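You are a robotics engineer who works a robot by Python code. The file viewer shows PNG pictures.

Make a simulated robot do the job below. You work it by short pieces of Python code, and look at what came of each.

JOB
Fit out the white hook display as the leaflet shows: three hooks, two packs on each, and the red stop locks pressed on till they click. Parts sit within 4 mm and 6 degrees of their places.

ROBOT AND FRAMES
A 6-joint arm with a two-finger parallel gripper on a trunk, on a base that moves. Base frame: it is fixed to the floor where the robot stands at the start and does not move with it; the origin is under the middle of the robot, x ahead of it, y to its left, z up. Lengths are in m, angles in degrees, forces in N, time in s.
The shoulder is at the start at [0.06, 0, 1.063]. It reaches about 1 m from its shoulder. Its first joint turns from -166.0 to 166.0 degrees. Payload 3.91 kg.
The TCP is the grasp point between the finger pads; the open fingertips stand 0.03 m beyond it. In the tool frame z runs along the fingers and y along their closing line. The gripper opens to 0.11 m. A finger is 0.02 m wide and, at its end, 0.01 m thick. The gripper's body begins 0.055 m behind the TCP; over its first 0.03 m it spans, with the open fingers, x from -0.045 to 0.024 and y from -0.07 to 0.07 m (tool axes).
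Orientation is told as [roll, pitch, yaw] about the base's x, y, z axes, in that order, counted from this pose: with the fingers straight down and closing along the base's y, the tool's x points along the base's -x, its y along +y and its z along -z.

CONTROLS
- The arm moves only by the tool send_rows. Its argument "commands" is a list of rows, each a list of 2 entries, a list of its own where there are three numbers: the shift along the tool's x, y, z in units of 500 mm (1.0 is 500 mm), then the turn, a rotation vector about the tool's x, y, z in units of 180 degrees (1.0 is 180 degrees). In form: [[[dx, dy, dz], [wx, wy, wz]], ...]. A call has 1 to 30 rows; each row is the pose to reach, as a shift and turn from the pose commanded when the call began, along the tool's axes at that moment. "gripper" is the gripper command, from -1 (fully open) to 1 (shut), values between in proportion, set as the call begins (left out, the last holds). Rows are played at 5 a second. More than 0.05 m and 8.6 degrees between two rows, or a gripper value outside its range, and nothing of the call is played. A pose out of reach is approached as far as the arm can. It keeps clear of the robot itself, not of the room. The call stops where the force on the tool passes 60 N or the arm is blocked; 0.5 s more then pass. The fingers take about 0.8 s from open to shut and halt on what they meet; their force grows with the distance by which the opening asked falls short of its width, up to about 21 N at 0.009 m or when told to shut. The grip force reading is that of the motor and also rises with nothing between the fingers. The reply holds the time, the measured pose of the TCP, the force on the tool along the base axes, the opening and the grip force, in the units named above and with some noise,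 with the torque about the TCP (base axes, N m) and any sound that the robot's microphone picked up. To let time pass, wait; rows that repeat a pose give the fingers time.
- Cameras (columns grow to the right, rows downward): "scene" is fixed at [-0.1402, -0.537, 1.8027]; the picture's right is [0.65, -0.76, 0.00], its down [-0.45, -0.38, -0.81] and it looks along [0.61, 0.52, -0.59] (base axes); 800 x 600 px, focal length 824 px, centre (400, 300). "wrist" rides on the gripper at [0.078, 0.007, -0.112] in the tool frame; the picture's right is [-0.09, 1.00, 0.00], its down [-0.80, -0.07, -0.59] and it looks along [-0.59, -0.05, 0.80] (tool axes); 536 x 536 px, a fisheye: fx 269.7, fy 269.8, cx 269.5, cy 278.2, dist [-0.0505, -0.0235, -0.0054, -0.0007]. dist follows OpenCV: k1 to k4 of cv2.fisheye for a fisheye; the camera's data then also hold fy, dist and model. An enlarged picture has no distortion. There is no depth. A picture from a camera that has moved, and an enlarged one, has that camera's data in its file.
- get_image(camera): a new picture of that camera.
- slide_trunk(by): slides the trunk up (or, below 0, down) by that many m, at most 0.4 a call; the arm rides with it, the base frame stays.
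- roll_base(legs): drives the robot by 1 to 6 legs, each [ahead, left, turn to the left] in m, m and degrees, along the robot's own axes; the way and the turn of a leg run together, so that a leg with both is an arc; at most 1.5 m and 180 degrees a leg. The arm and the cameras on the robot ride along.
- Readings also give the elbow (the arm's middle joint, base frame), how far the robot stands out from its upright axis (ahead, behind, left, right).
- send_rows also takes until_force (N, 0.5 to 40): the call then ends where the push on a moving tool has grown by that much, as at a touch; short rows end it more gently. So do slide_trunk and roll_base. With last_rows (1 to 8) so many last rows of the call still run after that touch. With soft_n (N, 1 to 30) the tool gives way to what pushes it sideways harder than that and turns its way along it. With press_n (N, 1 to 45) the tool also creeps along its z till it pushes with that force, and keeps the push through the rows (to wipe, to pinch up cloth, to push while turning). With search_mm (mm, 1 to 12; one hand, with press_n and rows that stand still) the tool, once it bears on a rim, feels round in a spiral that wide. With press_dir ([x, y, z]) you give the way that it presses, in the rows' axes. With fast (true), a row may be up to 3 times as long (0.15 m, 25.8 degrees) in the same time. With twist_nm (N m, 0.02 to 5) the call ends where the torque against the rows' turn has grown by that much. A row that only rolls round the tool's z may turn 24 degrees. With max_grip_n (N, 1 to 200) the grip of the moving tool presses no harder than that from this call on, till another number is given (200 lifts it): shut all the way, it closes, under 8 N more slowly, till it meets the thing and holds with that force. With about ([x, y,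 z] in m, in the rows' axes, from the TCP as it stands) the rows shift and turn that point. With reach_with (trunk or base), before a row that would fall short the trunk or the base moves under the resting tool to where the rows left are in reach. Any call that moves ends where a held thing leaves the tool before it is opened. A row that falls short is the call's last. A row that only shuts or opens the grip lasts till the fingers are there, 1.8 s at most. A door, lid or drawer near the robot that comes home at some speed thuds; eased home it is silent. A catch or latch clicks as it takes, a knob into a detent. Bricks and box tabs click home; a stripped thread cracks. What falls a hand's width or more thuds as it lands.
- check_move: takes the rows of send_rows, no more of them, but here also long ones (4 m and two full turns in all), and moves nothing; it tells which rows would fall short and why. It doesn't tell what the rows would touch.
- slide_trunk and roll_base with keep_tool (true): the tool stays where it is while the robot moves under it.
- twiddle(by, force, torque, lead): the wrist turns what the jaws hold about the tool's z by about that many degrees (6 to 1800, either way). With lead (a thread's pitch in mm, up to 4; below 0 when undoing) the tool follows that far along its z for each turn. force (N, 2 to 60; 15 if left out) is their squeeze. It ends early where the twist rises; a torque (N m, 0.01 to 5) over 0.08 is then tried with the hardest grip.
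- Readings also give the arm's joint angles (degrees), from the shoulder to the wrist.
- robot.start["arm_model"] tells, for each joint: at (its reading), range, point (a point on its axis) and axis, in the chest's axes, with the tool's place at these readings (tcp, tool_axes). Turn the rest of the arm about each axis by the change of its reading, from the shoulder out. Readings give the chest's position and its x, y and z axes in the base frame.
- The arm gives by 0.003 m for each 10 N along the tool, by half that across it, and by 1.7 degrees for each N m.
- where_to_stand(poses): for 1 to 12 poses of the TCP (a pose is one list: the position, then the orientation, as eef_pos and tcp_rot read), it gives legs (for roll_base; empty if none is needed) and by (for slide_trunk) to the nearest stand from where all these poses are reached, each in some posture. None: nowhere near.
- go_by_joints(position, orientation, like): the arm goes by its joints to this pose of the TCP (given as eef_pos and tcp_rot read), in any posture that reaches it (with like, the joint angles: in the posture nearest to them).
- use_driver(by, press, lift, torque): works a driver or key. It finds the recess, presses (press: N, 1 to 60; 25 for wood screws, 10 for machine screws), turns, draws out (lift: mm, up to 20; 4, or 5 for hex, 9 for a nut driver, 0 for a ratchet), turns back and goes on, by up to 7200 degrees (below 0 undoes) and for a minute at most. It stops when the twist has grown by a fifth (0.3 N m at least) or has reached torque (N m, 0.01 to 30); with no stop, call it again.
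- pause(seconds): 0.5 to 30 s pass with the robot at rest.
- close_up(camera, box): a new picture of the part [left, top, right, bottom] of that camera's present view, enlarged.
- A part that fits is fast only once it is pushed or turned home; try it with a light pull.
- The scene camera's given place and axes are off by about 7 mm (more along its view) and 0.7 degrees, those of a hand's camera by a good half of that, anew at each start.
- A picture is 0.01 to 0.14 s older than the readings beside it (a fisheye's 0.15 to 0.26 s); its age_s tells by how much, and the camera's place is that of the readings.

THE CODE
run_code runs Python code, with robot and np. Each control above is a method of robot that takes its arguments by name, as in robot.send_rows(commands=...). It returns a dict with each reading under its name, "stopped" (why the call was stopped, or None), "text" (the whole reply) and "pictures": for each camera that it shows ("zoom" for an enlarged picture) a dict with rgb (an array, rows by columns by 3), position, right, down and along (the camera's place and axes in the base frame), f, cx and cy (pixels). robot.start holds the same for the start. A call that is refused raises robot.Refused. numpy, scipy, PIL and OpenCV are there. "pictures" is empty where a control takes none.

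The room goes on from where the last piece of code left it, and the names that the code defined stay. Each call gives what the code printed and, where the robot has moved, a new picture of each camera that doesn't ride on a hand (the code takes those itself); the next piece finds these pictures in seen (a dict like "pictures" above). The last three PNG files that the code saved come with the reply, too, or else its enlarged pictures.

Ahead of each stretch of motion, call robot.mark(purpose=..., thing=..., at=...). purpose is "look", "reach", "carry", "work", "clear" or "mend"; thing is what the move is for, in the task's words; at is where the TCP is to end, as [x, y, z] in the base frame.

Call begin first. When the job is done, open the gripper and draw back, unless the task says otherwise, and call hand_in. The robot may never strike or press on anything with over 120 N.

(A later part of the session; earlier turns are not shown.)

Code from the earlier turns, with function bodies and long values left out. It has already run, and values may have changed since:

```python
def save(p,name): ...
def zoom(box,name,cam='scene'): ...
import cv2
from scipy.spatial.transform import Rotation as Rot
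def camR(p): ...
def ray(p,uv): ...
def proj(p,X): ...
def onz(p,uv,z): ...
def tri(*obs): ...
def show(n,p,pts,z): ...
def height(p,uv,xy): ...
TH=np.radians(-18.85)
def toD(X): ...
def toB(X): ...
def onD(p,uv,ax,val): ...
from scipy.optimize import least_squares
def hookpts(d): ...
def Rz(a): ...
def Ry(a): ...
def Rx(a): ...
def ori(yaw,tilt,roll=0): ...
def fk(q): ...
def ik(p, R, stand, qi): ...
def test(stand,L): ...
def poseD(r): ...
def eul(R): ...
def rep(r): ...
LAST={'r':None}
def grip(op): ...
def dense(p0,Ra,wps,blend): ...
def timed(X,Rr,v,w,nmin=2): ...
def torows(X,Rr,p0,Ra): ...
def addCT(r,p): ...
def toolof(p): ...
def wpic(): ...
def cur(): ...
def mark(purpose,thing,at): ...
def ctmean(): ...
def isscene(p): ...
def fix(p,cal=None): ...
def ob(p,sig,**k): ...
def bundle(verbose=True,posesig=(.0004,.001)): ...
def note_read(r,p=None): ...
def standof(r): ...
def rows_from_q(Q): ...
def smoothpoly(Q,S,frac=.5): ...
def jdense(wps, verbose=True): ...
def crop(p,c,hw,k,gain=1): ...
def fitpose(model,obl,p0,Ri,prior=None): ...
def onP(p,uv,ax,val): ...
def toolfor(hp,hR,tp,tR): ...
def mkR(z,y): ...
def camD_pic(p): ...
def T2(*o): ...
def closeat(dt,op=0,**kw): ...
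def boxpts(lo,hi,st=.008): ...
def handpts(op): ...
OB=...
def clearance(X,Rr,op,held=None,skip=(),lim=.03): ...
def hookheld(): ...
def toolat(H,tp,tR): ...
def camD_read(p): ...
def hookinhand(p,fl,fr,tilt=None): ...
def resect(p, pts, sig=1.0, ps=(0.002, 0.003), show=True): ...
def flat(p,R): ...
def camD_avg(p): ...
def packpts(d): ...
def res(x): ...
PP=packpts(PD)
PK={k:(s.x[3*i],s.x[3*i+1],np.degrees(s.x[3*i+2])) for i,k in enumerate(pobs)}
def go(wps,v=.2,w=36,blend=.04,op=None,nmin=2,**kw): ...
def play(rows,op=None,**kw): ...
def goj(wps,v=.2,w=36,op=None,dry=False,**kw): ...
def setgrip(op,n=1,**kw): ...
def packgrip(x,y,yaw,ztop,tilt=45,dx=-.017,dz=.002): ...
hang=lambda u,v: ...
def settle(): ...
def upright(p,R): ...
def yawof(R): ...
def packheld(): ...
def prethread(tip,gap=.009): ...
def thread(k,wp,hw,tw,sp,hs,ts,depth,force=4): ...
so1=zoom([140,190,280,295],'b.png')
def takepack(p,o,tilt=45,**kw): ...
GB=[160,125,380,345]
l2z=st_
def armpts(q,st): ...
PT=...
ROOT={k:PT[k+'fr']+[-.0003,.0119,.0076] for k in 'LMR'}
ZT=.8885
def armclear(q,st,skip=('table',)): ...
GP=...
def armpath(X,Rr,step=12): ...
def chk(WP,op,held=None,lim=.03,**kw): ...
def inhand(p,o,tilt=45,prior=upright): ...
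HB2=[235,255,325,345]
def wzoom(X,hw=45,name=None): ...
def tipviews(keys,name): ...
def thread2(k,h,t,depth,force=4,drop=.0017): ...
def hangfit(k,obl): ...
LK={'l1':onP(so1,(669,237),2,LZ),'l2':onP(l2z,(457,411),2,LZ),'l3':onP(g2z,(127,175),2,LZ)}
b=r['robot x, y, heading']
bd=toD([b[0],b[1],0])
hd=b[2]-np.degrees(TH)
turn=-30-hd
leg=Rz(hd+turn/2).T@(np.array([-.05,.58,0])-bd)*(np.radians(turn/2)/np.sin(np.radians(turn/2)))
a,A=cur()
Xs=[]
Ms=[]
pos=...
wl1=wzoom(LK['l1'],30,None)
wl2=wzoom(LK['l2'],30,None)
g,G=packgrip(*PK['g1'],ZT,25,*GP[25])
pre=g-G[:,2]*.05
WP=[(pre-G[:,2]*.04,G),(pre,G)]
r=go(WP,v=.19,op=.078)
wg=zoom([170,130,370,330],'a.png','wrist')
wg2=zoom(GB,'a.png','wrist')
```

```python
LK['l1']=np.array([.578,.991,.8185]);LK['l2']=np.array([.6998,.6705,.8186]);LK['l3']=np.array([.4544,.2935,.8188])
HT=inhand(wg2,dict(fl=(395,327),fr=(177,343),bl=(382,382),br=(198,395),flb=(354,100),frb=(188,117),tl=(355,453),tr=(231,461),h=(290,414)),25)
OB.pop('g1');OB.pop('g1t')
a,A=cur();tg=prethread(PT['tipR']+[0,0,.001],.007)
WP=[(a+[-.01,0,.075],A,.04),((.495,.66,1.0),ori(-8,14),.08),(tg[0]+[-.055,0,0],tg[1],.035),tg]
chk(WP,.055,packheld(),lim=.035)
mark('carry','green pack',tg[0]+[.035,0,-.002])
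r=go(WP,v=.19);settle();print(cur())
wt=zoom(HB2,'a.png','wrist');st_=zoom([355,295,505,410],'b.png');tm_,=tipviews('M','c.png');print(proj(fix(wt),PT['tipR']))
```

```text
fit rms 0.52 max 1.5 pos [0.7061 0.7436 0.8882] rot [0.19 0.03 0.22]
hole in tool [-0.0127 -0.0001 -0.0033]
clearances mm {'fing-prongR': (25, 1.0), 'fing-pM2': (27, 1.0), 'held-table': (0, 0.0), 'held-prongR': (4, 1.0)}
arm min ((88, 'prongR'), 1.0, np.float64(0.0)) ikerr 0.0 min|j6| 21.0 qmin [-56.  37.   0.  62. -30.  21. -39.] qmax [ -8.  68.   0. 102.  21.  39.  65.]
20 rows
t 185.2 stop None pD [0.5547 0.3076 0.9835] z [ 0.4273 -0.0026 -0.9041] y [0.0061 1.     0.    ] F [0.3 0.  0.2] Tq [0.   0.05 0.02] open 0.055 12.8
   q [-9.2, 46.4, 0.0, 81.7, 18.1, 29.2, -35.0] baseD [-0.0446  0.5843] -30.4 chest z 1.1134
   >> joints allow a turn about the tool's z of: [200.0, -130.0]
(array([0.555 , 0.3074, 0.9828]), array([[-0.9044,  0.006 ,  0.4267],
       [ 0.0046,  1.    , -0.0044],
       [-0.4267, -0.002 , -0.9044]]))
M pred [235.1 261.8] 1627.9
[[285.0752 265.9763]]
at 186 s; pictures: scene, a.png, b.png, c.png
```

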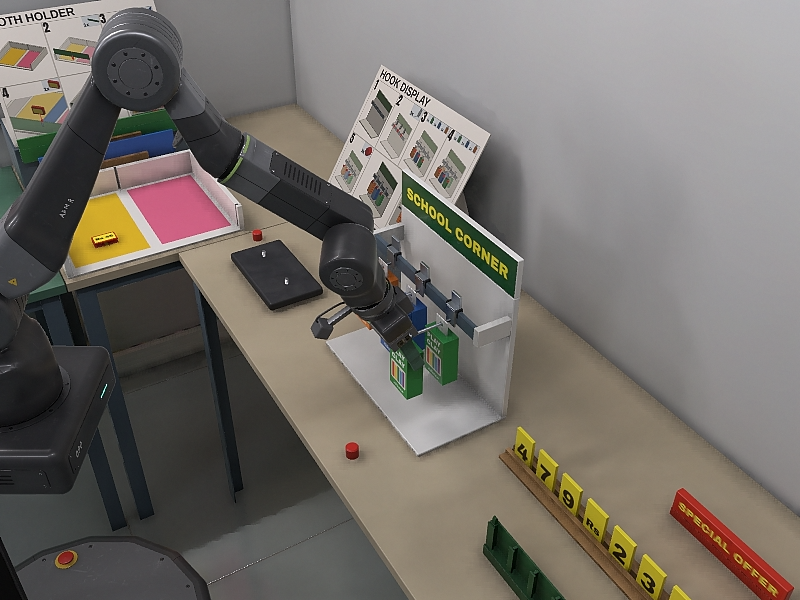

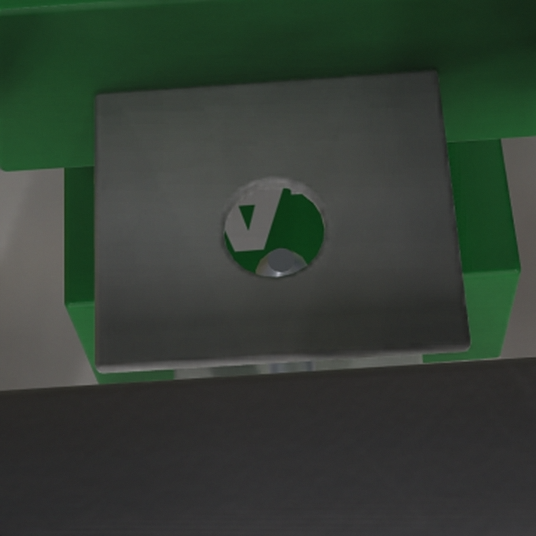

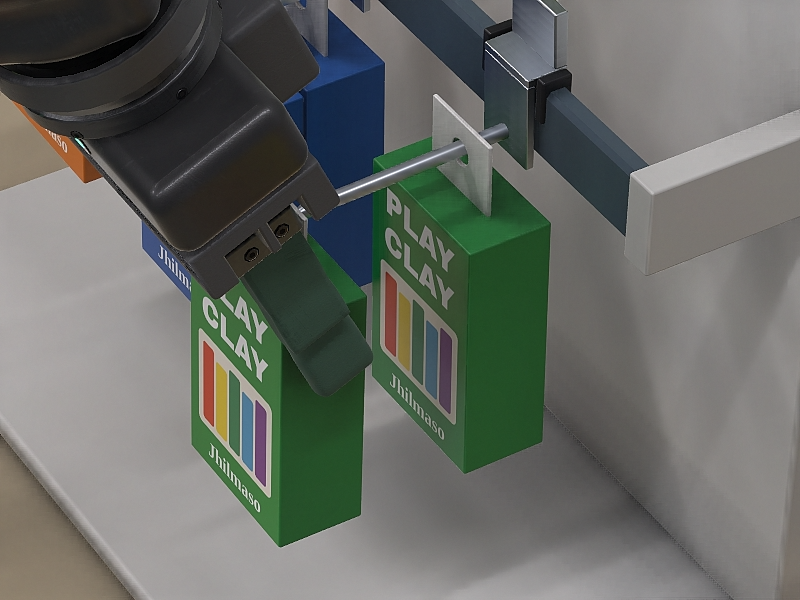

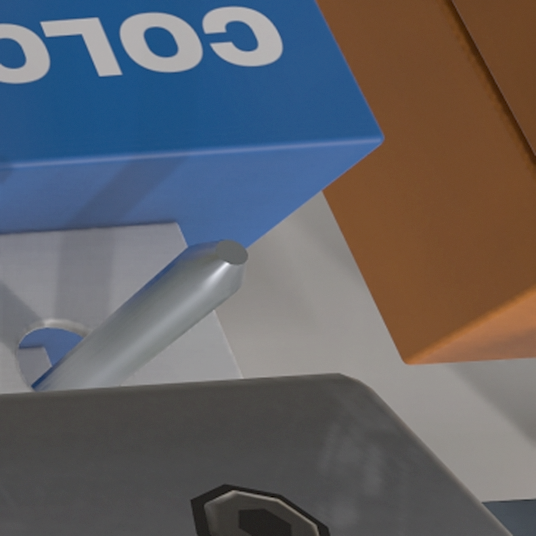

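```python
a,A=cur();h=a+A@(HT[0]+HT[1]@PP['hc']);h2=onP(wt,(274.5,227),0,h[0]-.0007);t=onP(wt,(282,261),0,PT['tipR'][0]);print(h,h2,t)
print('held frb in scene',proj(fix(st_),a+A@(HT[0]+HT[1]@PP['frb'])),'seen (279,548)',onP(tm_,(231,252),0,.5712))
r=thread2('R',h2+[.0007,0,0],t,.046,drop=.0019);settle();print(cur())
wt2=zoom([205,215,355,365],'a.png','wrist');st2=zoom([365,285,515,400],'b.png')
```

```text
[0.565  0.3073 0.9912] [0.5643 0.3073 0.9915] [0.5712 0.3076 0.9919]
held frb in scene [[282.6357 550.9351]] seen (279,548) [0.5712 0.4027 0.9914]
d [0.0062 0.0004 0.0004] ax [ 1.     -0.0012  0.0342]
10 rows
t 188.2 stop None pD [0.5911 0.309  0.9839] z [ 0.4273 -0.0026 -0.9041] y [0.0061 1.     0.    ] F [-0.6 -0.2 -0.3] Tq [ 0.02 -0.02 -0.01] open 0.055 12.2
   q [-10.7, 49.4, 0.0, 75.9, 15.7, 31.5, -31.1] baseD [-0.0446  0.5843] -30.4 chest z 1.1134
   >> joints allow a turn about the tool's z of: [200.0, -140.0]
(array([0.5915, 0.3086, 0.9829]), array([[-0.9042,  0.0059,  0.427 ],
       [ 0.0046,  1.    , -0.004 ],
       [-0.427 , -0.0017, -0.9042]]))
at 189 s; pictures: scene, a.png, b.png
```

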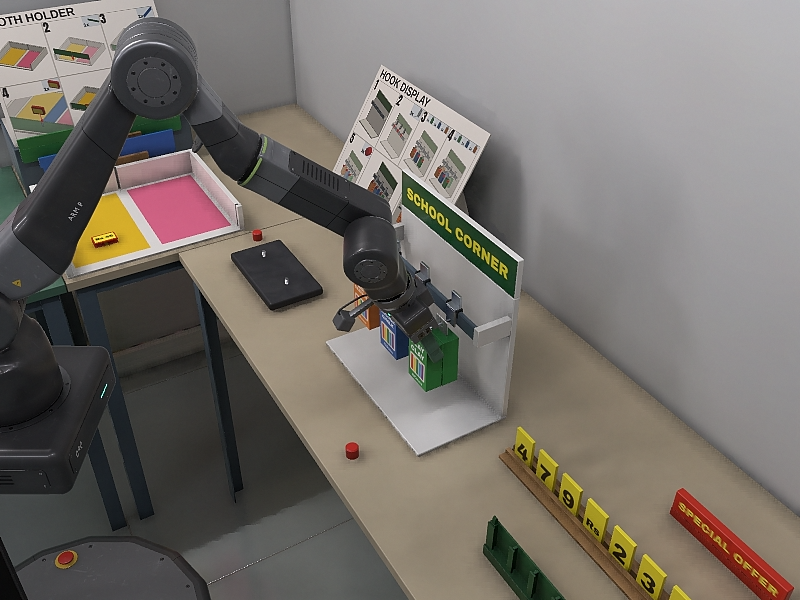

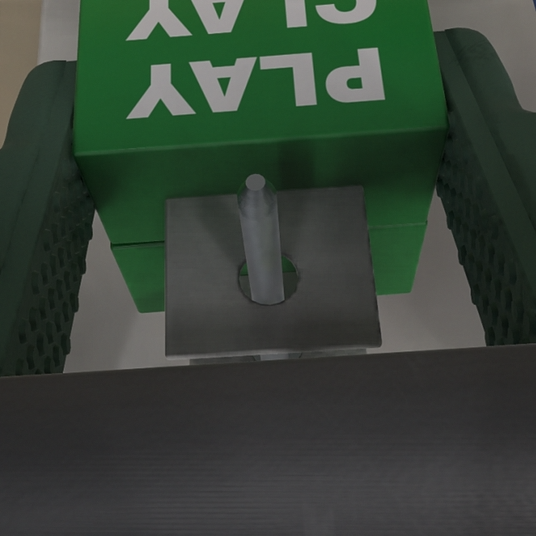

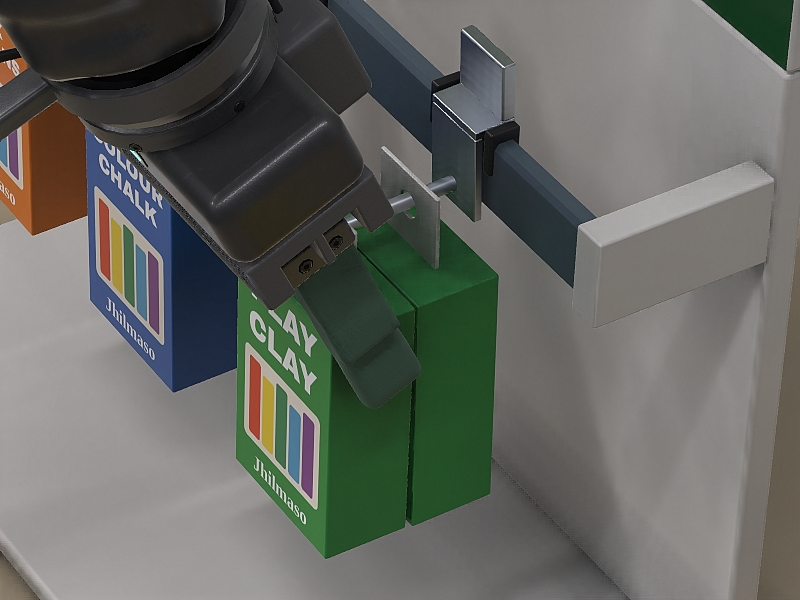

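```python
mark('clear','green pack',cur()[0])
r=setgrip(.073)
OB['pR2']=((.5995,.308,.94),(.015,.028,.066),0)
a,A=cur();l=LK['l3']
WP=[((.52,.308,1.0),ori(0,18),.035),((l[0],l[1],.93),ori(0,0),.03),((l[0],l[1],.875),ori(0,0))];chk(WP,.073,lim=.02)
mark('reach','red stop lock',(l[0],l[1],.8325))
r=go(WP,v=.17);settle();print(cur())
LB=[228,168,318,258]
wl=zoom(LB,'a.png','wrist');sl=zoom([300,390,420,480],'b.png')
```

```text
1 rows
t 189.5 stop None pD [0.5911 0.3085 0.984 ] z [ 0.4274  0.0011 -0.9041] y [-0.0026  1.      0.    ] F [-0.3  0.2  0.4] Tq [-0.01  0.03 -0.02] open 0.0731 0.1
   q [-10.6, 49.4, 0.0, 75.7, 16.0, 31.9, -31.9] baseD [-0.0446  0.5843] -30.4 chest z 1.1135
   >> mean force: [-0.09, -0.14, -0.38]
   >> joints allow a turn about the tool's z of: [200.0, -140.0]
clearances mm {'fing-pR1': (8, 0.0), 'fing-pM1': (16, 0.0), 'fing-pM2': (13, 0.0), 'fing-pR2': (8, 0.0)}
arm min ((67, 'pR2'), 0.0, np.float64(0.0)) ikerr 0.0 min|j6| 32.0 qmin [-11.  44.   0.  76.  -0.  32. -31.] qmax [ -8.  56.   0.  86.  15.  44. -22.]
9 rows
t 191.8 stop None pD [0.4555 0.2927 0.877 ] z [ 0.0052 -0.     -1.    ] y [0.0026 1.     0.    ] F [-0.  -0.5 -0.1] Tq [-0.   -0.02 -0.02] open 0.0731 0.0
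   q [-7.4, 56.1, 0.0, 85.7, 0.4, 37.8, -23.2] baseD [-0.0446  0.5843] -30.4 chest z 1.1135
   >> joints allow a turn about the tool's z of: [190.0, -150.0]
(array([0.4553, 0.2924, 0.8757]), array([[-1.    ,  0.0029,  0.0045],
       [ 0.0029,  1.    , -0.0002],
       [-0.0045, -0.0001, -1.    ]]))
at 192 s; pictures: scene, a.png, b.png
```

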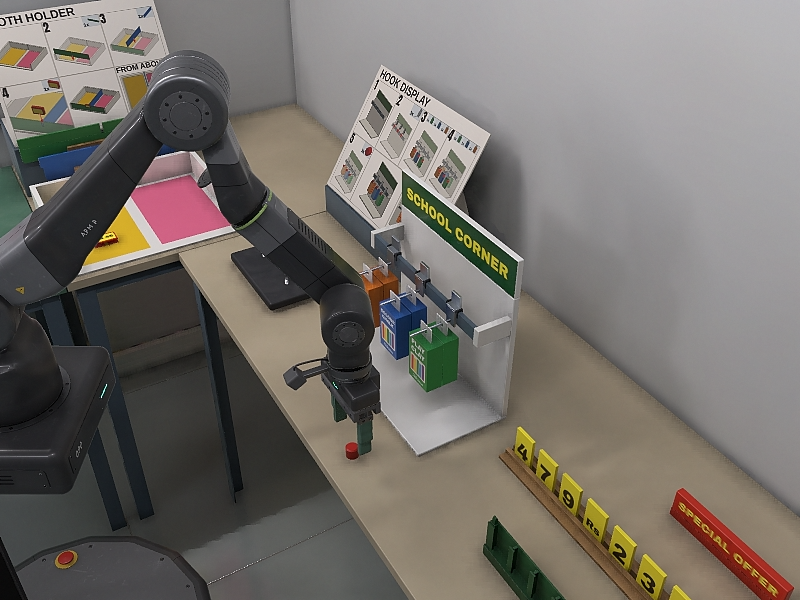

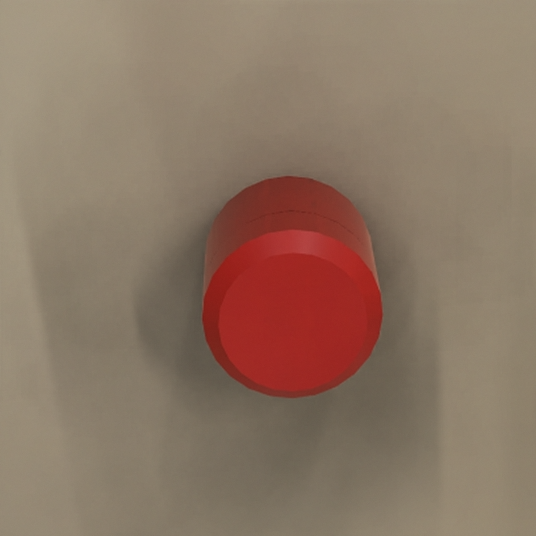

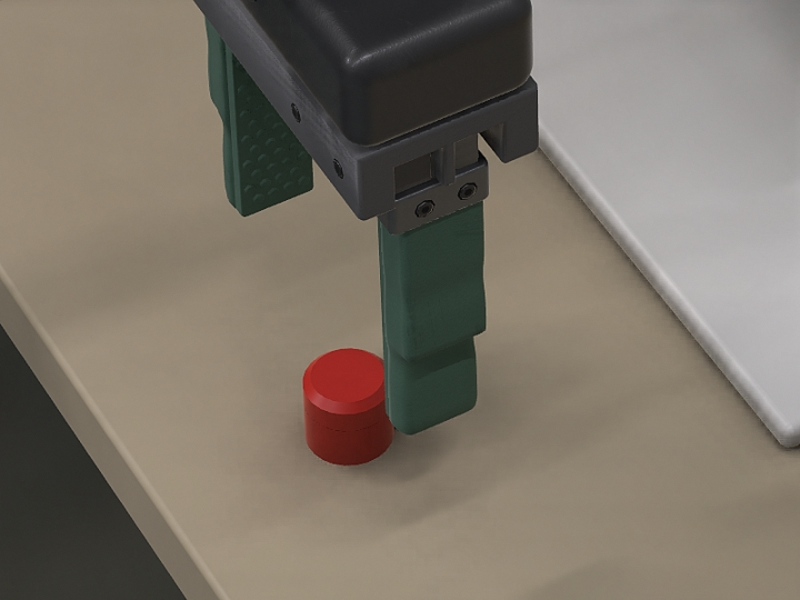

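```python
c,e=T2((wl,(293,323)),(sl,(347,375)));print(c,e)
c=onP(wl,(293,323),2,c[2]);RL=np.linalg.norm(onP(wl,(202,317),2,c[2]-.002)-onP(wl,(383,311),2,c[2]-.002))/2;print('R',RL,'bottom',onP(wl,(287,176.5),0,c[0]-RL),'seam',onP(wl,(289,210),0,c[0]-RL))
def takelock(c,yaw=0):
    go([((c[0],c[1],c[2]+.03),ori(yaw,0),.01),((c[0],c[1],c[2]+.0145),ori(yaw,0))],v=.07,op=.04)
    setgrip(0,max_grip_n=200);settle();print(cur())
takelock(c)
wl2_=zoom([228,185,318,275],'a.png','wrist');sl2=zoom([300,390,420,480],'b.png')
```

```text
[0.4541 0.293  0.8199] [0.03, 0.03]
R 0.010997710472279326 bottom [0.443  0.2935 0.8006] seam [0.443  0.2935 0.8121]
5 rows
t 193.5 stop None pD [0.4528 0.2939 0.8348] z [-0.0052 -0.0035 -1.    ] y [ 0.0009  1.     -0.0035] F [ 0.  -0.1 -0.1] Tq [0.01 0.01 0.01] open 0.0399 0.1
   q [-7.6, 61.1, 0.0, 85.1, -0.5, 33.9, -22.4] baseD [-0.0446  0.5843] -30.4 chest z 1.1135
   >> joints allow a turn about the tool's z of: [190.0, -150.0]
1 rows
t 194.1 stop None pD [0.454  0.2935 0.8344] z [-0.0052 -0.0035 -1.    ] y [ 0.0009  1.     -0.0035] F [-0.3 -0.   0.7] Tq [-0.03 -0.   -0.02] open 0.0212 21.0
   q [-7.6, 61.0, 0.0, 85.1, -0.5, 34.0, -22.3] baseD [-0.0446  0.5843] -30.4 chest z 1.1134
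   >> mean force: [0.28, 0.09, 0.02]
   >> joints allow a turn about the tool's z of: [190.0, -150.0]
(array([0.4534, 0.2933, 0.834 ]), array([[-1.    ,  0.001 , -0.0053],
       [ 0.0011,  1.    , -0.0047],
       [ 0.0053, -0.0047, -1.    ]]))
at 195 s; pictures: scene, a.png, b.png
```

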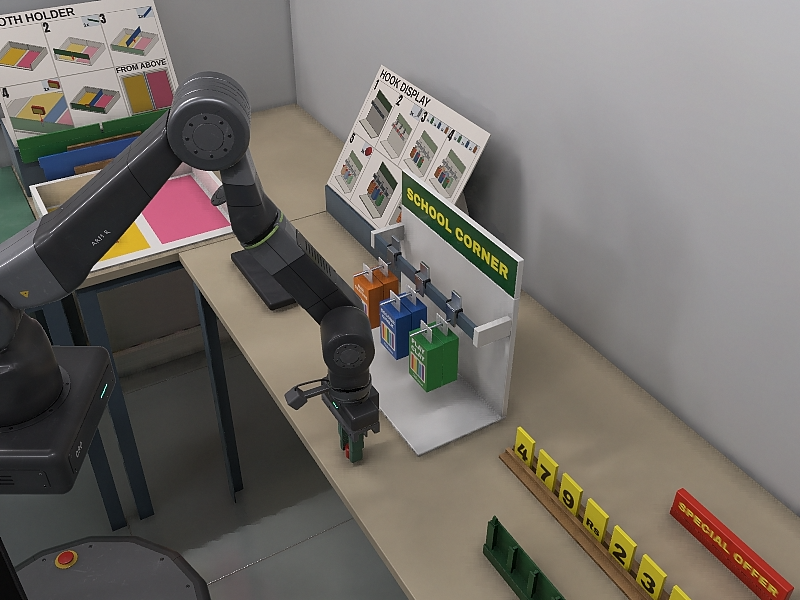

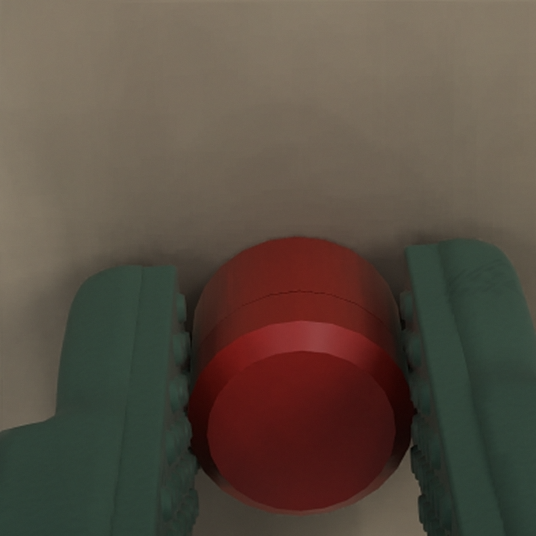

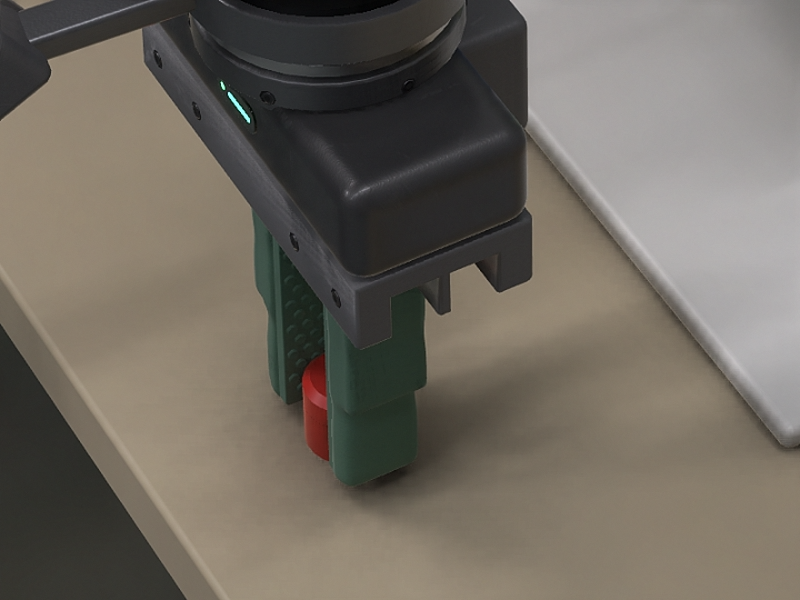

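```python
LL=.0193
def lockinhand(p,uv,ztop):
    a,A=toolof(p);c=onP(p,uv,2,ztop);m=c-[0,0,LL];dn=A.T@[0,0,-1.];R=mkR([dn[0],0,dn[2]],[0,1,0]);H=(A.T@(c-a)+R[:,2]*LL,R);print('mouth in tool',H[0],R[:,2]);return H
HT=lockinhand(wl2_,(301,431),.8199)
def lockheld(): return boxpts((-.011,-.011,-LL),(.011,.011,0),.004)@HT[1].T+HT[0]
def axis(k): d=ROOT[k]-PT['tip'+k];return d/np.linalg.norm(d)
def prelock(k,gap=.025):
    ax=axis(k);return toolat(HT,PT['tip'+k]-ax*gap,mkR(ax,[0,1,0]))
a,A=cur();tg=prelock('R');print(tg)
WP=[(a+[0,0,.07],A),(tg[0]+[-.025,0,0],tg[1],(-28,-85,3)),tg]
X,Rr=jdense(WP);clearance(X,Rr,.022,lockheld(),lim=.05);goj(WP,dry=True,v=.17,w=34)
mark('carry','red stop lock',tg[0])
r=goj(WP,v=.17,w=34);settle();print(cur())
KB=[228,165,318,255]
wk=zoom(KB,'a.png','wrist');sk=zoom([365,300,465,375],'b.png');tm_,=tipviews('M','c.png');print(proj(fix(wk),PT['tipR']))
```

```text
mouth in tool [-0.0011 -0.0001  0.0334] [-0.0053  0.      1.    ]
(array([0.5129, 0.3081, 0.9895]), array([[ 0.0289,  0.0012,  0.9996],
       [ 0.    ,  1.    , -0.0012],
       [-0.9996,  0.    ,  0.0289]]))
[[ -8.  61.   0.  85.  -0.  34. -22.]
 [ -8.  57.   0.  86.  -0.  38. -22.]
 [ -8.  53.   0.  86.  -0.  41. -22.]
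 [ -6.  48.   0. 112. -17. -25. -11.]
 [  3.  65.   0. 113. -33. -90.   1.]
 [  2.  64.   0. 112. -32. -89.   2.]
 [  0.  65.   0. 110. -31. -87.   3.]]
clearances mm {'fing-table': (4, 0.0), 'fing-prongR': (27, 0.99), 'fing-pR2': (41, 0.99), 'held-table': (1, 0.0), 'held-prongR': (23, 0.99), 'held-pR2': (38, 0.99)}
20 every row is in reach
20 rows
t 199.5 stop None pD [0.5119 0.3069 0.989 ] z [ 0.9995 -0.0027  0.0309] y [0.0025 1.     0.0054] F [0.9 1.1 0. ] Tq [-0.04  0.01 -0.02] open 0.0212 20.8
   q [0.5, 64.5, 0.0, 110.2, -31.0, -87.2, 2.9] baseD [-0.0446  0.5843] -30.4 chest z 1.1132
   >> joints allow a turn about the tool's z of: [330.0, 0.0]
(array([0.5119, 0.3076, 0.9888]), array([[ 0.0269,  0.0016,  0.9996],
       [ 0.0056,  1.    , -0.0017],
       [-0.9996,  0.0056,  0.0269]]))
M pred [237.6 289. ] 1822.8
[[293.0823 354.7984]]
at 200 s; pictures: scene, a.png, b.png, c.png
```

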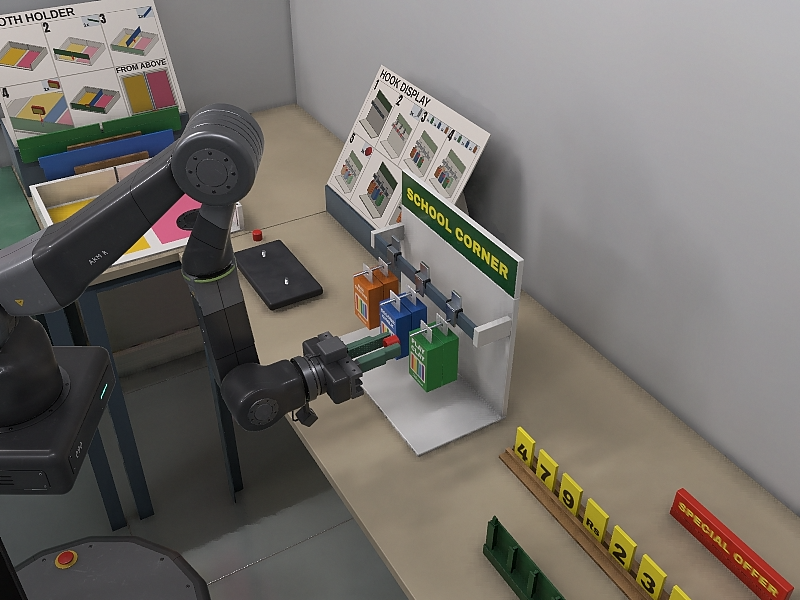

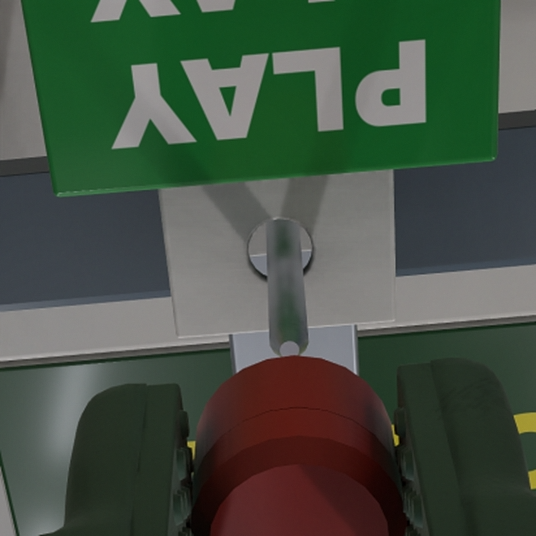

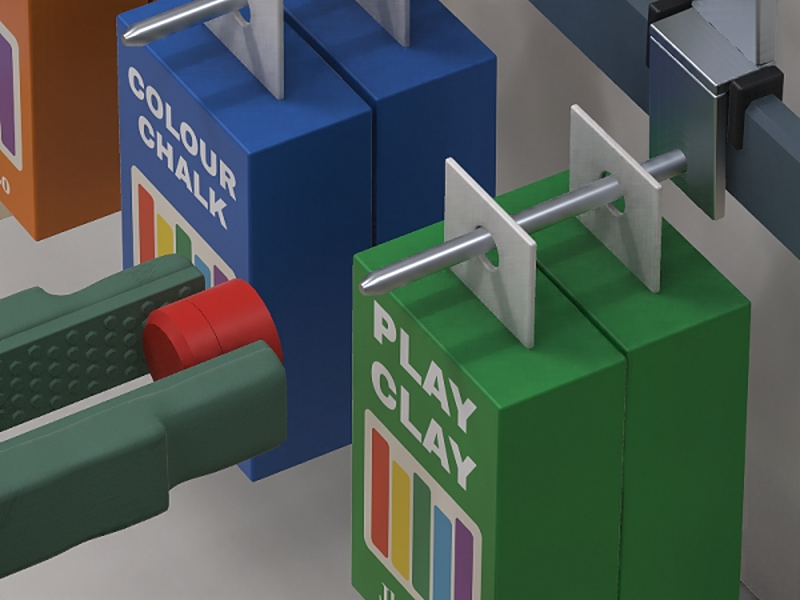

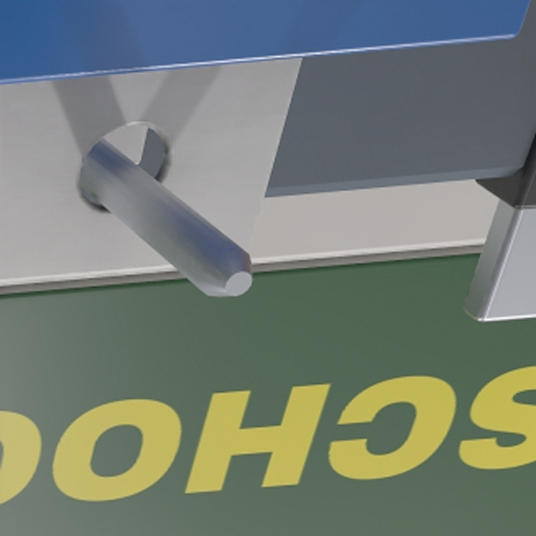

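```python
def circ(c,R,rad,n=180):
    t=np.linspace(0,2*np.pi,n);return c+rad*(np.outer(np.cos(t),R[:,0])+np.outer(np.sin(t),R[:,1]))
def drawlock(p,m,R,crop_,k=3):
    x0,y0,x1,y1=crop_;im=cv2.resize(p['rgb'][y0:y1,x0:x1],None,fx=k,fy=k,interpolation=cv2.INTER_CUBIC);F=fix(p)
    for z,rad in ((0,.011),(-.0117,.011),(-.0173,.011),(-LL,.009)):
        for u,v in (proj(F,circ(m+R[:,2]*z,R,rad,70))-[x0,y0])*k: cv2.circle(im,(int(u),int(v)),1,(255,255,0),-1)
    return im
from scipy.ndimage import map_coordinates
def fitlock(pics,m,R):
    # snap the mouth rim and the side silhouettes to the red outline
    red=[]
    for p in pics:
        f=p['rgb'].astype(float);red.append(cv2.GaussianBlur((f[...,0]-f[...,1])/(f.sum(2)+30),(0,0),1))
    Fs=[fix(p) for p in pics];m=m.copy()
    for it in range(4):
        J=[];b=[];cnt=[]
        for F,rd in zip(Fs,red):
            P=np.vstack([circ(m+R[:,2]*z,R,rad,120) for z,rad in ((0,.011),(-.0173,.011),(-LL,.009))]);uv=proj(F,P)
            hull=cv2.convexHull(uv.astype(np.float32),returnPoints=False).ravel();cen=uv.mean(0);n0=len(b)
            Jp=np.stack([(proj(F,m+np.eye(3)[i]*1e-3)[0]-proj(F,m)[0])*1e3 for i in range(3)],1)
            for i,j in zip(hull,np.roll(hull,-1)):
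                e=uv[j]-uv[i];L=np.linalg.norm(e)
                if L<1e-3: continue
                n=np.array([e[1],-e[0]])/L;n*=np.sign(n@(uv[i]-cen))
                for t in np.arange(.5,max(1,L/5))/max(1,L/5):
                    q=uv[i]+e*t;s=np.arange(-9,9.01,.25);v=map_coordinates(rd,[q[1]-.5+s*n[1],q[0]-.5+s*n[0]],order=1,cval=np.nan)
                    if np.isnan(v).any() or v[:6].mean()<.25 or v[-6:].mean()>.08: continue
                    g=np.argmax(v<(v[:6].mean()+v[-6:].mean())/2);J.append(n@Jp);b.append(s[g])
            cnt.append(len(b)-n0)
        J=np.array(J);b=np.array(b);s=least_squares(lambda x:np.r_[J@x-b,x*300],np.zeros(3),loss='cauchy',f_scale=1,x_scale=1e-3);m+=s.x
    print('lock fit pts',cnt,'med',np.median(np.abs(s.fun)).round(2));return m
a,A=cur();m0=a+A@HT[0];Rl=A@HT[1];m=fitlock([wk,sk],m0,Rl);t,e=T2((wk,(289.5,350)),(sk,(364,289)));print(m0,m,t,e,T2((tm_,(238,283)),(sk,(127,39))))
print('offset across',(t-m)-axis('R')*((t-m)@axis('R')))
save(np.hstack([drawlock(wk,m,Rl,(180,316,420,536)),drawlock(sk,m,Rl,(110,230,350,450))]),'a.png')
```

```text
lock fit pts [25, 89] med 0.68
[0.5452 0.3074 0.9908] [0.5462 0.3079 0.9912] [0.5716 0.3076 0.992 ] [0.07, 0.07] (array([0.5717, 0.4028, 0.9919]), [0.06, 0.06])
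offset across [ 0.     -0.0003 -0.0001]
at 200 s; pictures: a.png
```

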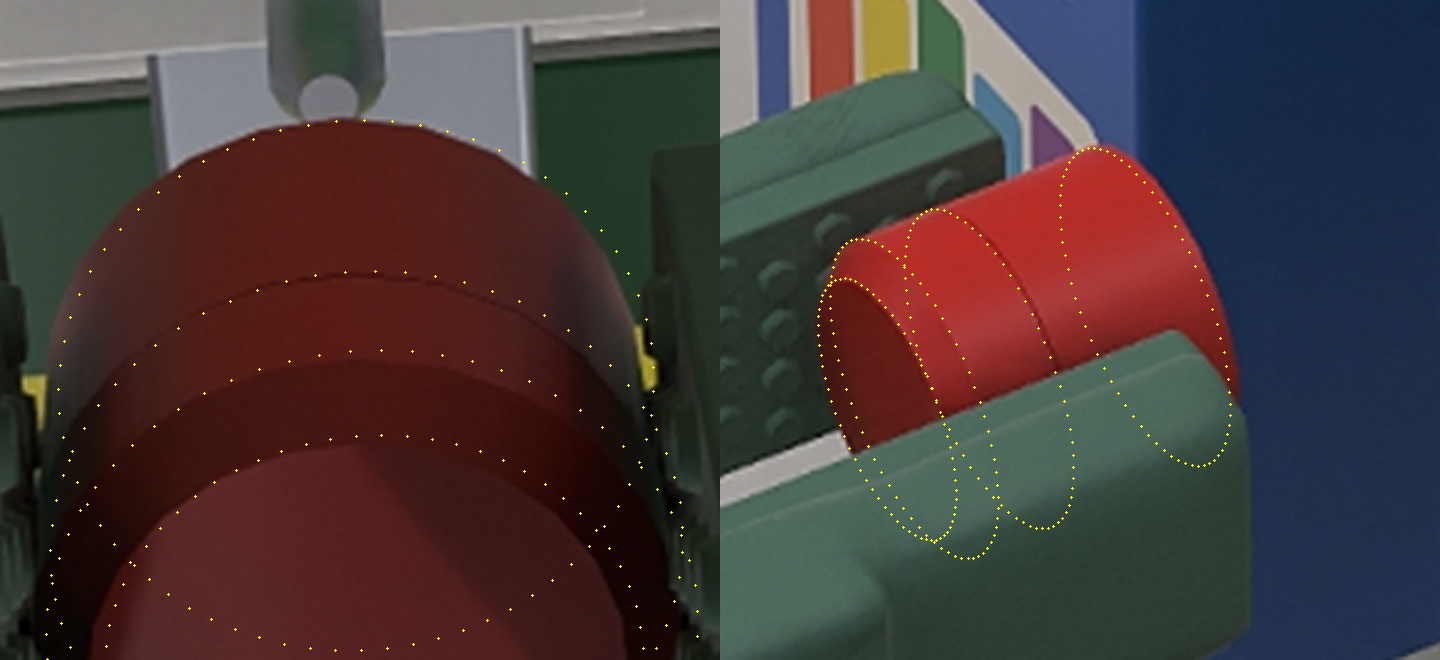

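```python
a,A=cur();ax=axis('R');gap=(t-m)@ax-.0004;A0=a.copy()
mark('work','red stop lock',a+ax*(gap+.012))
r=go([(a+ax*(gap+.0145),A)],v=.02,until_force=6);print(r['text']);r=settle();rep(r)
print('depth',(cur()[0]-A0)@ax-gap)
wk2=zoom(KB,'a.png','wrist');sk2=zoom([365,300,465,375],'b.png')
```

```text
13 rows
t 203.6 stop stopped in row 13: the force on the tool changed by as much as was asked; the commanded pose now lies on the row's line, as far along as the tool got pD [0.548 0.308 0.991] z [0.9996 0.0008 0.0274] y [-0.0009  1.      0.0051] F [-1.3 -0.3 -0.2] Tq [-0.02 -0.01  0.01] open 0.0212 20.8
   q [-2.3, 64.7, 0.0, 105.2, -28.3, -82.7, 5.0] baseD [-0.0446  0.5843] -30.4 chest z 1.1132
   >> joints allow a turn about the tool's z of: [160.0, -170.0]
   >> heard: snap
   >> stopped in row 13: the force on the tool changed by as much as was asked; the commanded pose now lies on the row's line, as far along as the tool got
time: 203.6
eef_pos: [0.6181, 0.1144, 0.991]
tcp_rot: [169.4, -88.4, 171.8]
ft_force: [-1.3, 0.1, -0.2]
ft_torque: [-0.02, 0.0, 0.01]
opening: 0.0212
finger_force: 20.8
joint angles: [-2.3, 64.7, 0.0, 105.2, -28.3, -82.7, 5.0]
elbow: [0.4343, 0.2532, 1.3445]
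joints allow a turn about the tool's z of: [160.0, -170.0]
trunk travel left (down, up): [-0.53, 0.01]
robot x, y, heading: [0.1466, 0.5674, -49.3]
stands out: [0.689, 0.28, 0.28, 0.28]
chest position: [0.1465, 0.5657, 1.1132]
chest axes: [[0.6532, -0.7572, -0.0014], [0.7572, 0.6532, 0.0], [0.0009, -0.0011, 1.0]]
heard: snap
stopped in row 13: the force on the tool changed by as much as was asked; the commanded pose now lies on the row's line, as far along as the tool got
t 204.1 stop None pD [0.548  0.3081 0.9911] z [ 0.9996 -0.0009  0.0274] y [0.0008 1.     0.0052] F [-1.5  0.4 -1.2] Tq [-0.03 -0.   -0.03] open 0.0212 20.7
   q [-2.3, 64.7, 0.0, 105.2, -28.3, -82.7, 5.0] baseD [-0.0445  0.5844] -30.4 chest z 1.1132
   >> mean force: [-1.3, 0.04, -0.6]
depth 0.011218302846543054
at 204 s; pictures: scene, a.png, b.png
```

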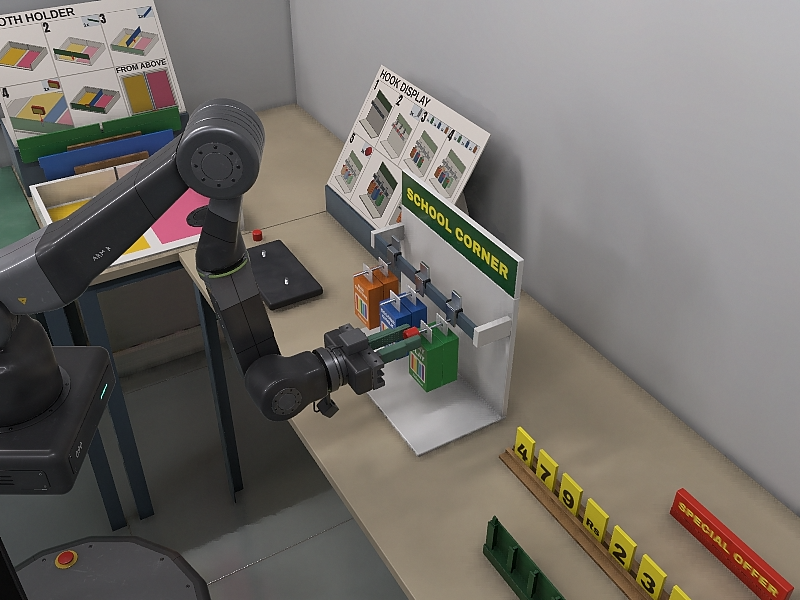

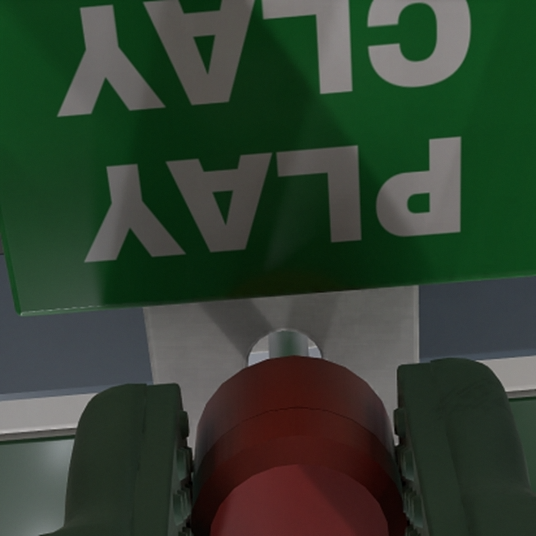

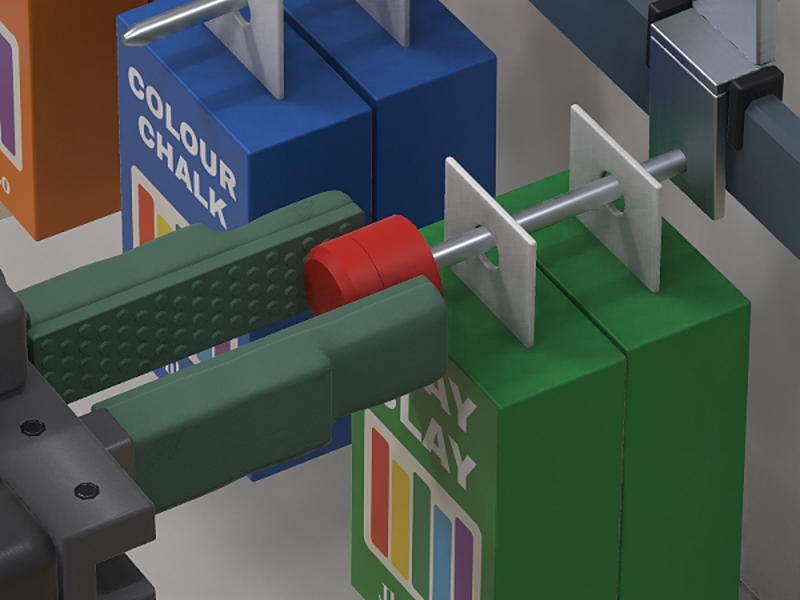

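```python
a,A=cur()
r=go([(a-ax*.004,A)],v=.005,until_force=4);r=settle();rep(r)
print('depth',(cur()[0]-A0)@ax-gap)
sk3=zoom([365,300,465,375],'b.png')
```

```text
7 rows
t 205.7 stop stopped in row 6: the force on the tool changed by as much as was asked; the commanded pose now lies on the row's line, as far along as the tool got pD [0.5478 0.3078 0.9913] z [ 0.9997 -0.0009  0.0257] y [0.0008 1.     0.0049] F [ 0.9  1.  -0.9] Tq [-0.    0.03  0.  ] open 0.0212 21.1
   q [-2.3, 64.6, 0.0, 105.3, -28.4, -82.6, 5.1] baseD [-0.0446  0.5843] -30.4 chest z 1.1132
   >> joints allow a turn about the tool's z of: [160.0, -170.0]
   >> stopped in row 6: the force on the tool changed by as much as was asked; the commanded pose now lies on the row's line, as far along as the tool got
t 206.2 stop None pD [0.5478 0.3078 0.9913] z [ 0.9996 -0.0009  0.0274] y [0.0008 1.     0.0051] F [ 0.4 -0.1 -0.1] Tq [ 0.02 -0.02  0.  ] open 0.0212 21.1
   q [-2.3, 64.6, 0.0, 105.2, -28.4, -82.7, 5.1] baseD [-0.0446  0.5843] -30.4 chest z 1.1132
   >> mean force: [0.61, 0.13, -1.09]
depth 0.011132809121025777
at 206 s; pictures: scene, b.png
```

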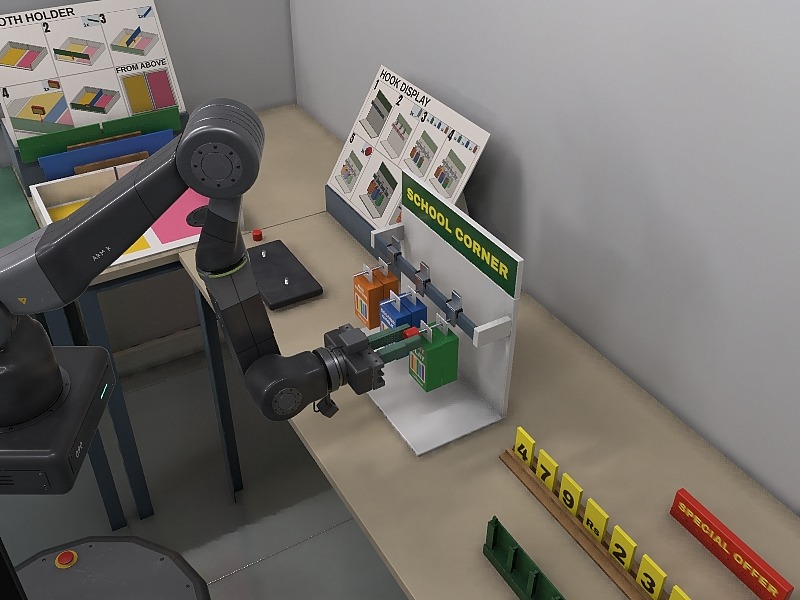

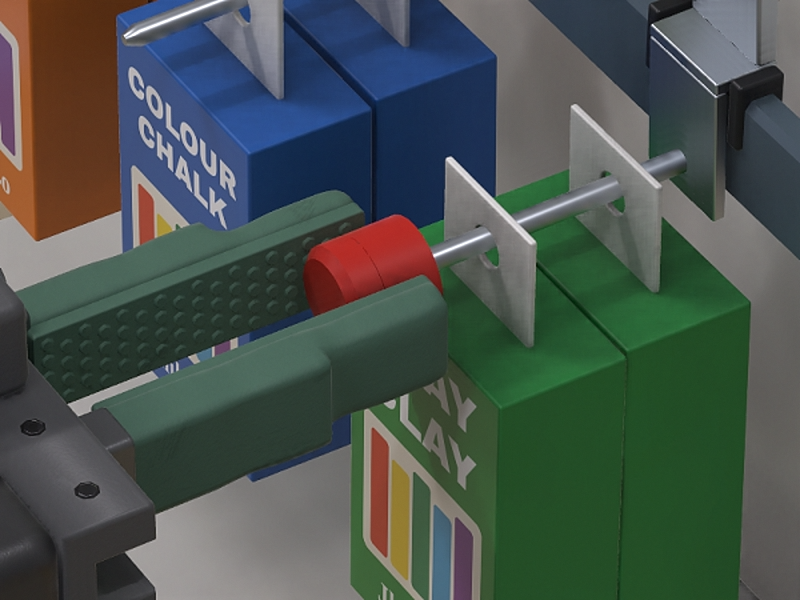

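```python
mark('clear','red stop lock',cur()[0])
r=setgrip(.042);settle()
sk4=zoom([365,300,465,375],'b.png')
OB['lockR']=((.573,.308,.992),(.01,.011,.011),0);PT['tipM']=np.array([.5715,.4028,.9919]);PT['tipL']=np.array([.5715,.4978,.9919])
OB['leaflet']=((.88,.83,.96),(.11,.24,.17),0)
a,A=cur();l=LK['l2']
WP=[((.495,.31,.995),ori(0,90)),((.50,.64,.95),ori(0,3),(0,40,10)),((l[0]-.02,l[1],.92),ori(0,0)),((l[0],l[1],.875),ori(0,0))]
X,Rr=jdense(WP);clearance(X,Rr,.042,lim=.045);armpath(X[80:],Rr[80:],5);goj(WP,dry=True,v=.18,w=34)
```

```text
1 rows
t 207.1 stop None pD [0.5482 0.3072 0.9898] z [0.9997 0.0025 0.0256] y [-0.0027  1.      0.0054] F [ 0.4 -0.6  0.2] Tq [-0.02 -0.05  0.03] open 0.0418 0.0
   q [-2.2, 64.7, 0.0, 105.2, -28.5, -82.6, 5.1] baseD [-0.0446  0.5843] -30.4 chest z 1.1132
   >> mean force: [0.54, 0.26, -0.19]
   >> joints allow a turn about the tool's z of: [160.0, -170.0]
[[ -2.  65.   0. 105. -28. -83.   5.]
 [ -0.  64.   0. 109. -30. -85.   4.]
 [  0.  63.   0. 113. -32. -87.   2.]
 [-26.  42.   0. 116. -17. -23.  11.]
 [-44.  46.   0.  89.  -2.  40.  19.]
 [-47.  56.   0.  71.  -1.  52.  17.]
 [-46.  67.   0.  50.  -0.  64.  16.]
 [-46.  70.   0.  46.  -0.  64.  15.]
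 [-45.  73.   0.  43.  -0.  64.  15.]]
clearances mm {'fing-table': (45, 0.99), 'fing-prongM': (42, 0.3), 'fing-prongR': (17, 0.0), 'fing-pR1': (36, 0.0), 'fing-pM2': (37, 0.0), 'fing-pR2': (6, 0.0), 'fing-lockR': (9, 0.0), 'body-panel': (28, 0.8), 'body-rail': (19, 0.66), 'body-brL': (18, 0.66), 'body-pL2': (41, 0.53), 'body-leaflet': (23, 0.99)}
arm min ((20, 'leaflet'), 0.99, np.float64(0.0)) ikerr 0.0 min|j6| 41.0 qmin [-47.  47.   0.  42.  -2.  41.  15.] qmax [-44.  74.   0.  88.  -0.  65.  19.]
23 every row is in reach
at 208 s; pictures: scene, b.png
```

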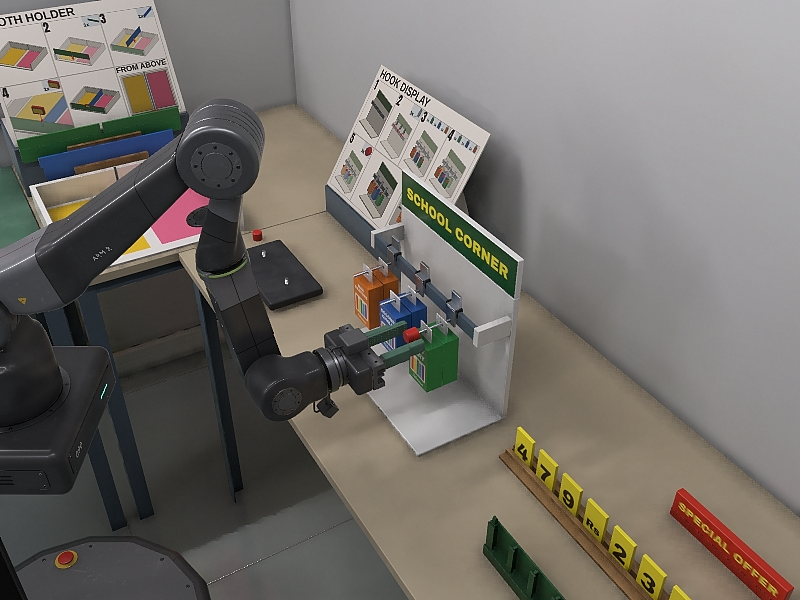

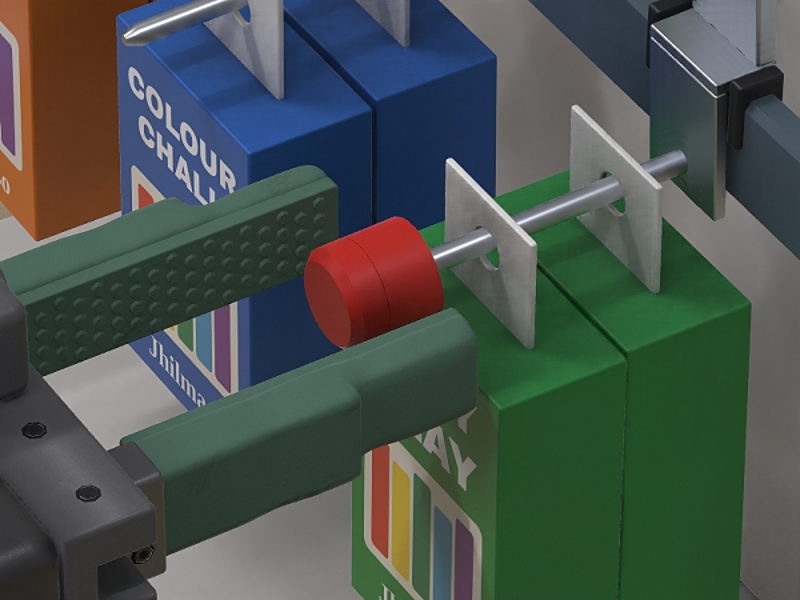

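```python
WP=[((.495,.31,.995),ori(0,90)),((.50,.68,.95),ori(0,3),(0,40,10)),((l[0]-.02,l[1]+.008,.92),ori(0,0)),((l[0],l[1],.875),ori(0,0))]
X,Rr=jdense(WP,False);clearance(X,Rr,.042,lim=.035)
mark('reach','red stop lock',(l[0],l[1],.834))
r=goj(WP,v=.18,w=34);settle();print(cur())
wl=zoom(LB,'a.png','wrist');sl=zoom([290,140,450,320],'b.png');print(proj(fix(wl),l))
```

```text
clearances mm {'fing-prongR': (17, 0.0), 'fing-pR2': (6, 0.0), 'fing-lockR': (9, 0.0), 'body-panel': (28, 0.99), 'body-rail': (33, 0.93), 'body-brL': (27, 0.99), 'body-leaflet': (23, 0.99)}
23 rows
t 212.6 stop None pD [0.7026 0.673  0.8766] z [ 0.0035 -0.0017 -1.    ] y [-0.0009  1.     -0.0017] F [-0.9 -0.  -0.1] Tq [-0.01  0.02  0.02] open 0.0418 0.0
   q [-45.4, 73.2, 0.0, 42.8, -0.1, 63.6, 15.0] baseD [-0.0446  0.5843] -30.4 chest z 1.114
   >> joints allow a turn about the tool's z of: [150.0, -180.0]
(array([0.7021, 0.6714, 0.8765]), array([[-1.    , -0.0003,  0.0031],
       [-0.0003,  1.    , -0.0035],
       [-0.0031, -0.0035, -1.    ]]))
[[281.4534 309.6115]]
at 213 s; pictures: scene, a.png, b.png
```

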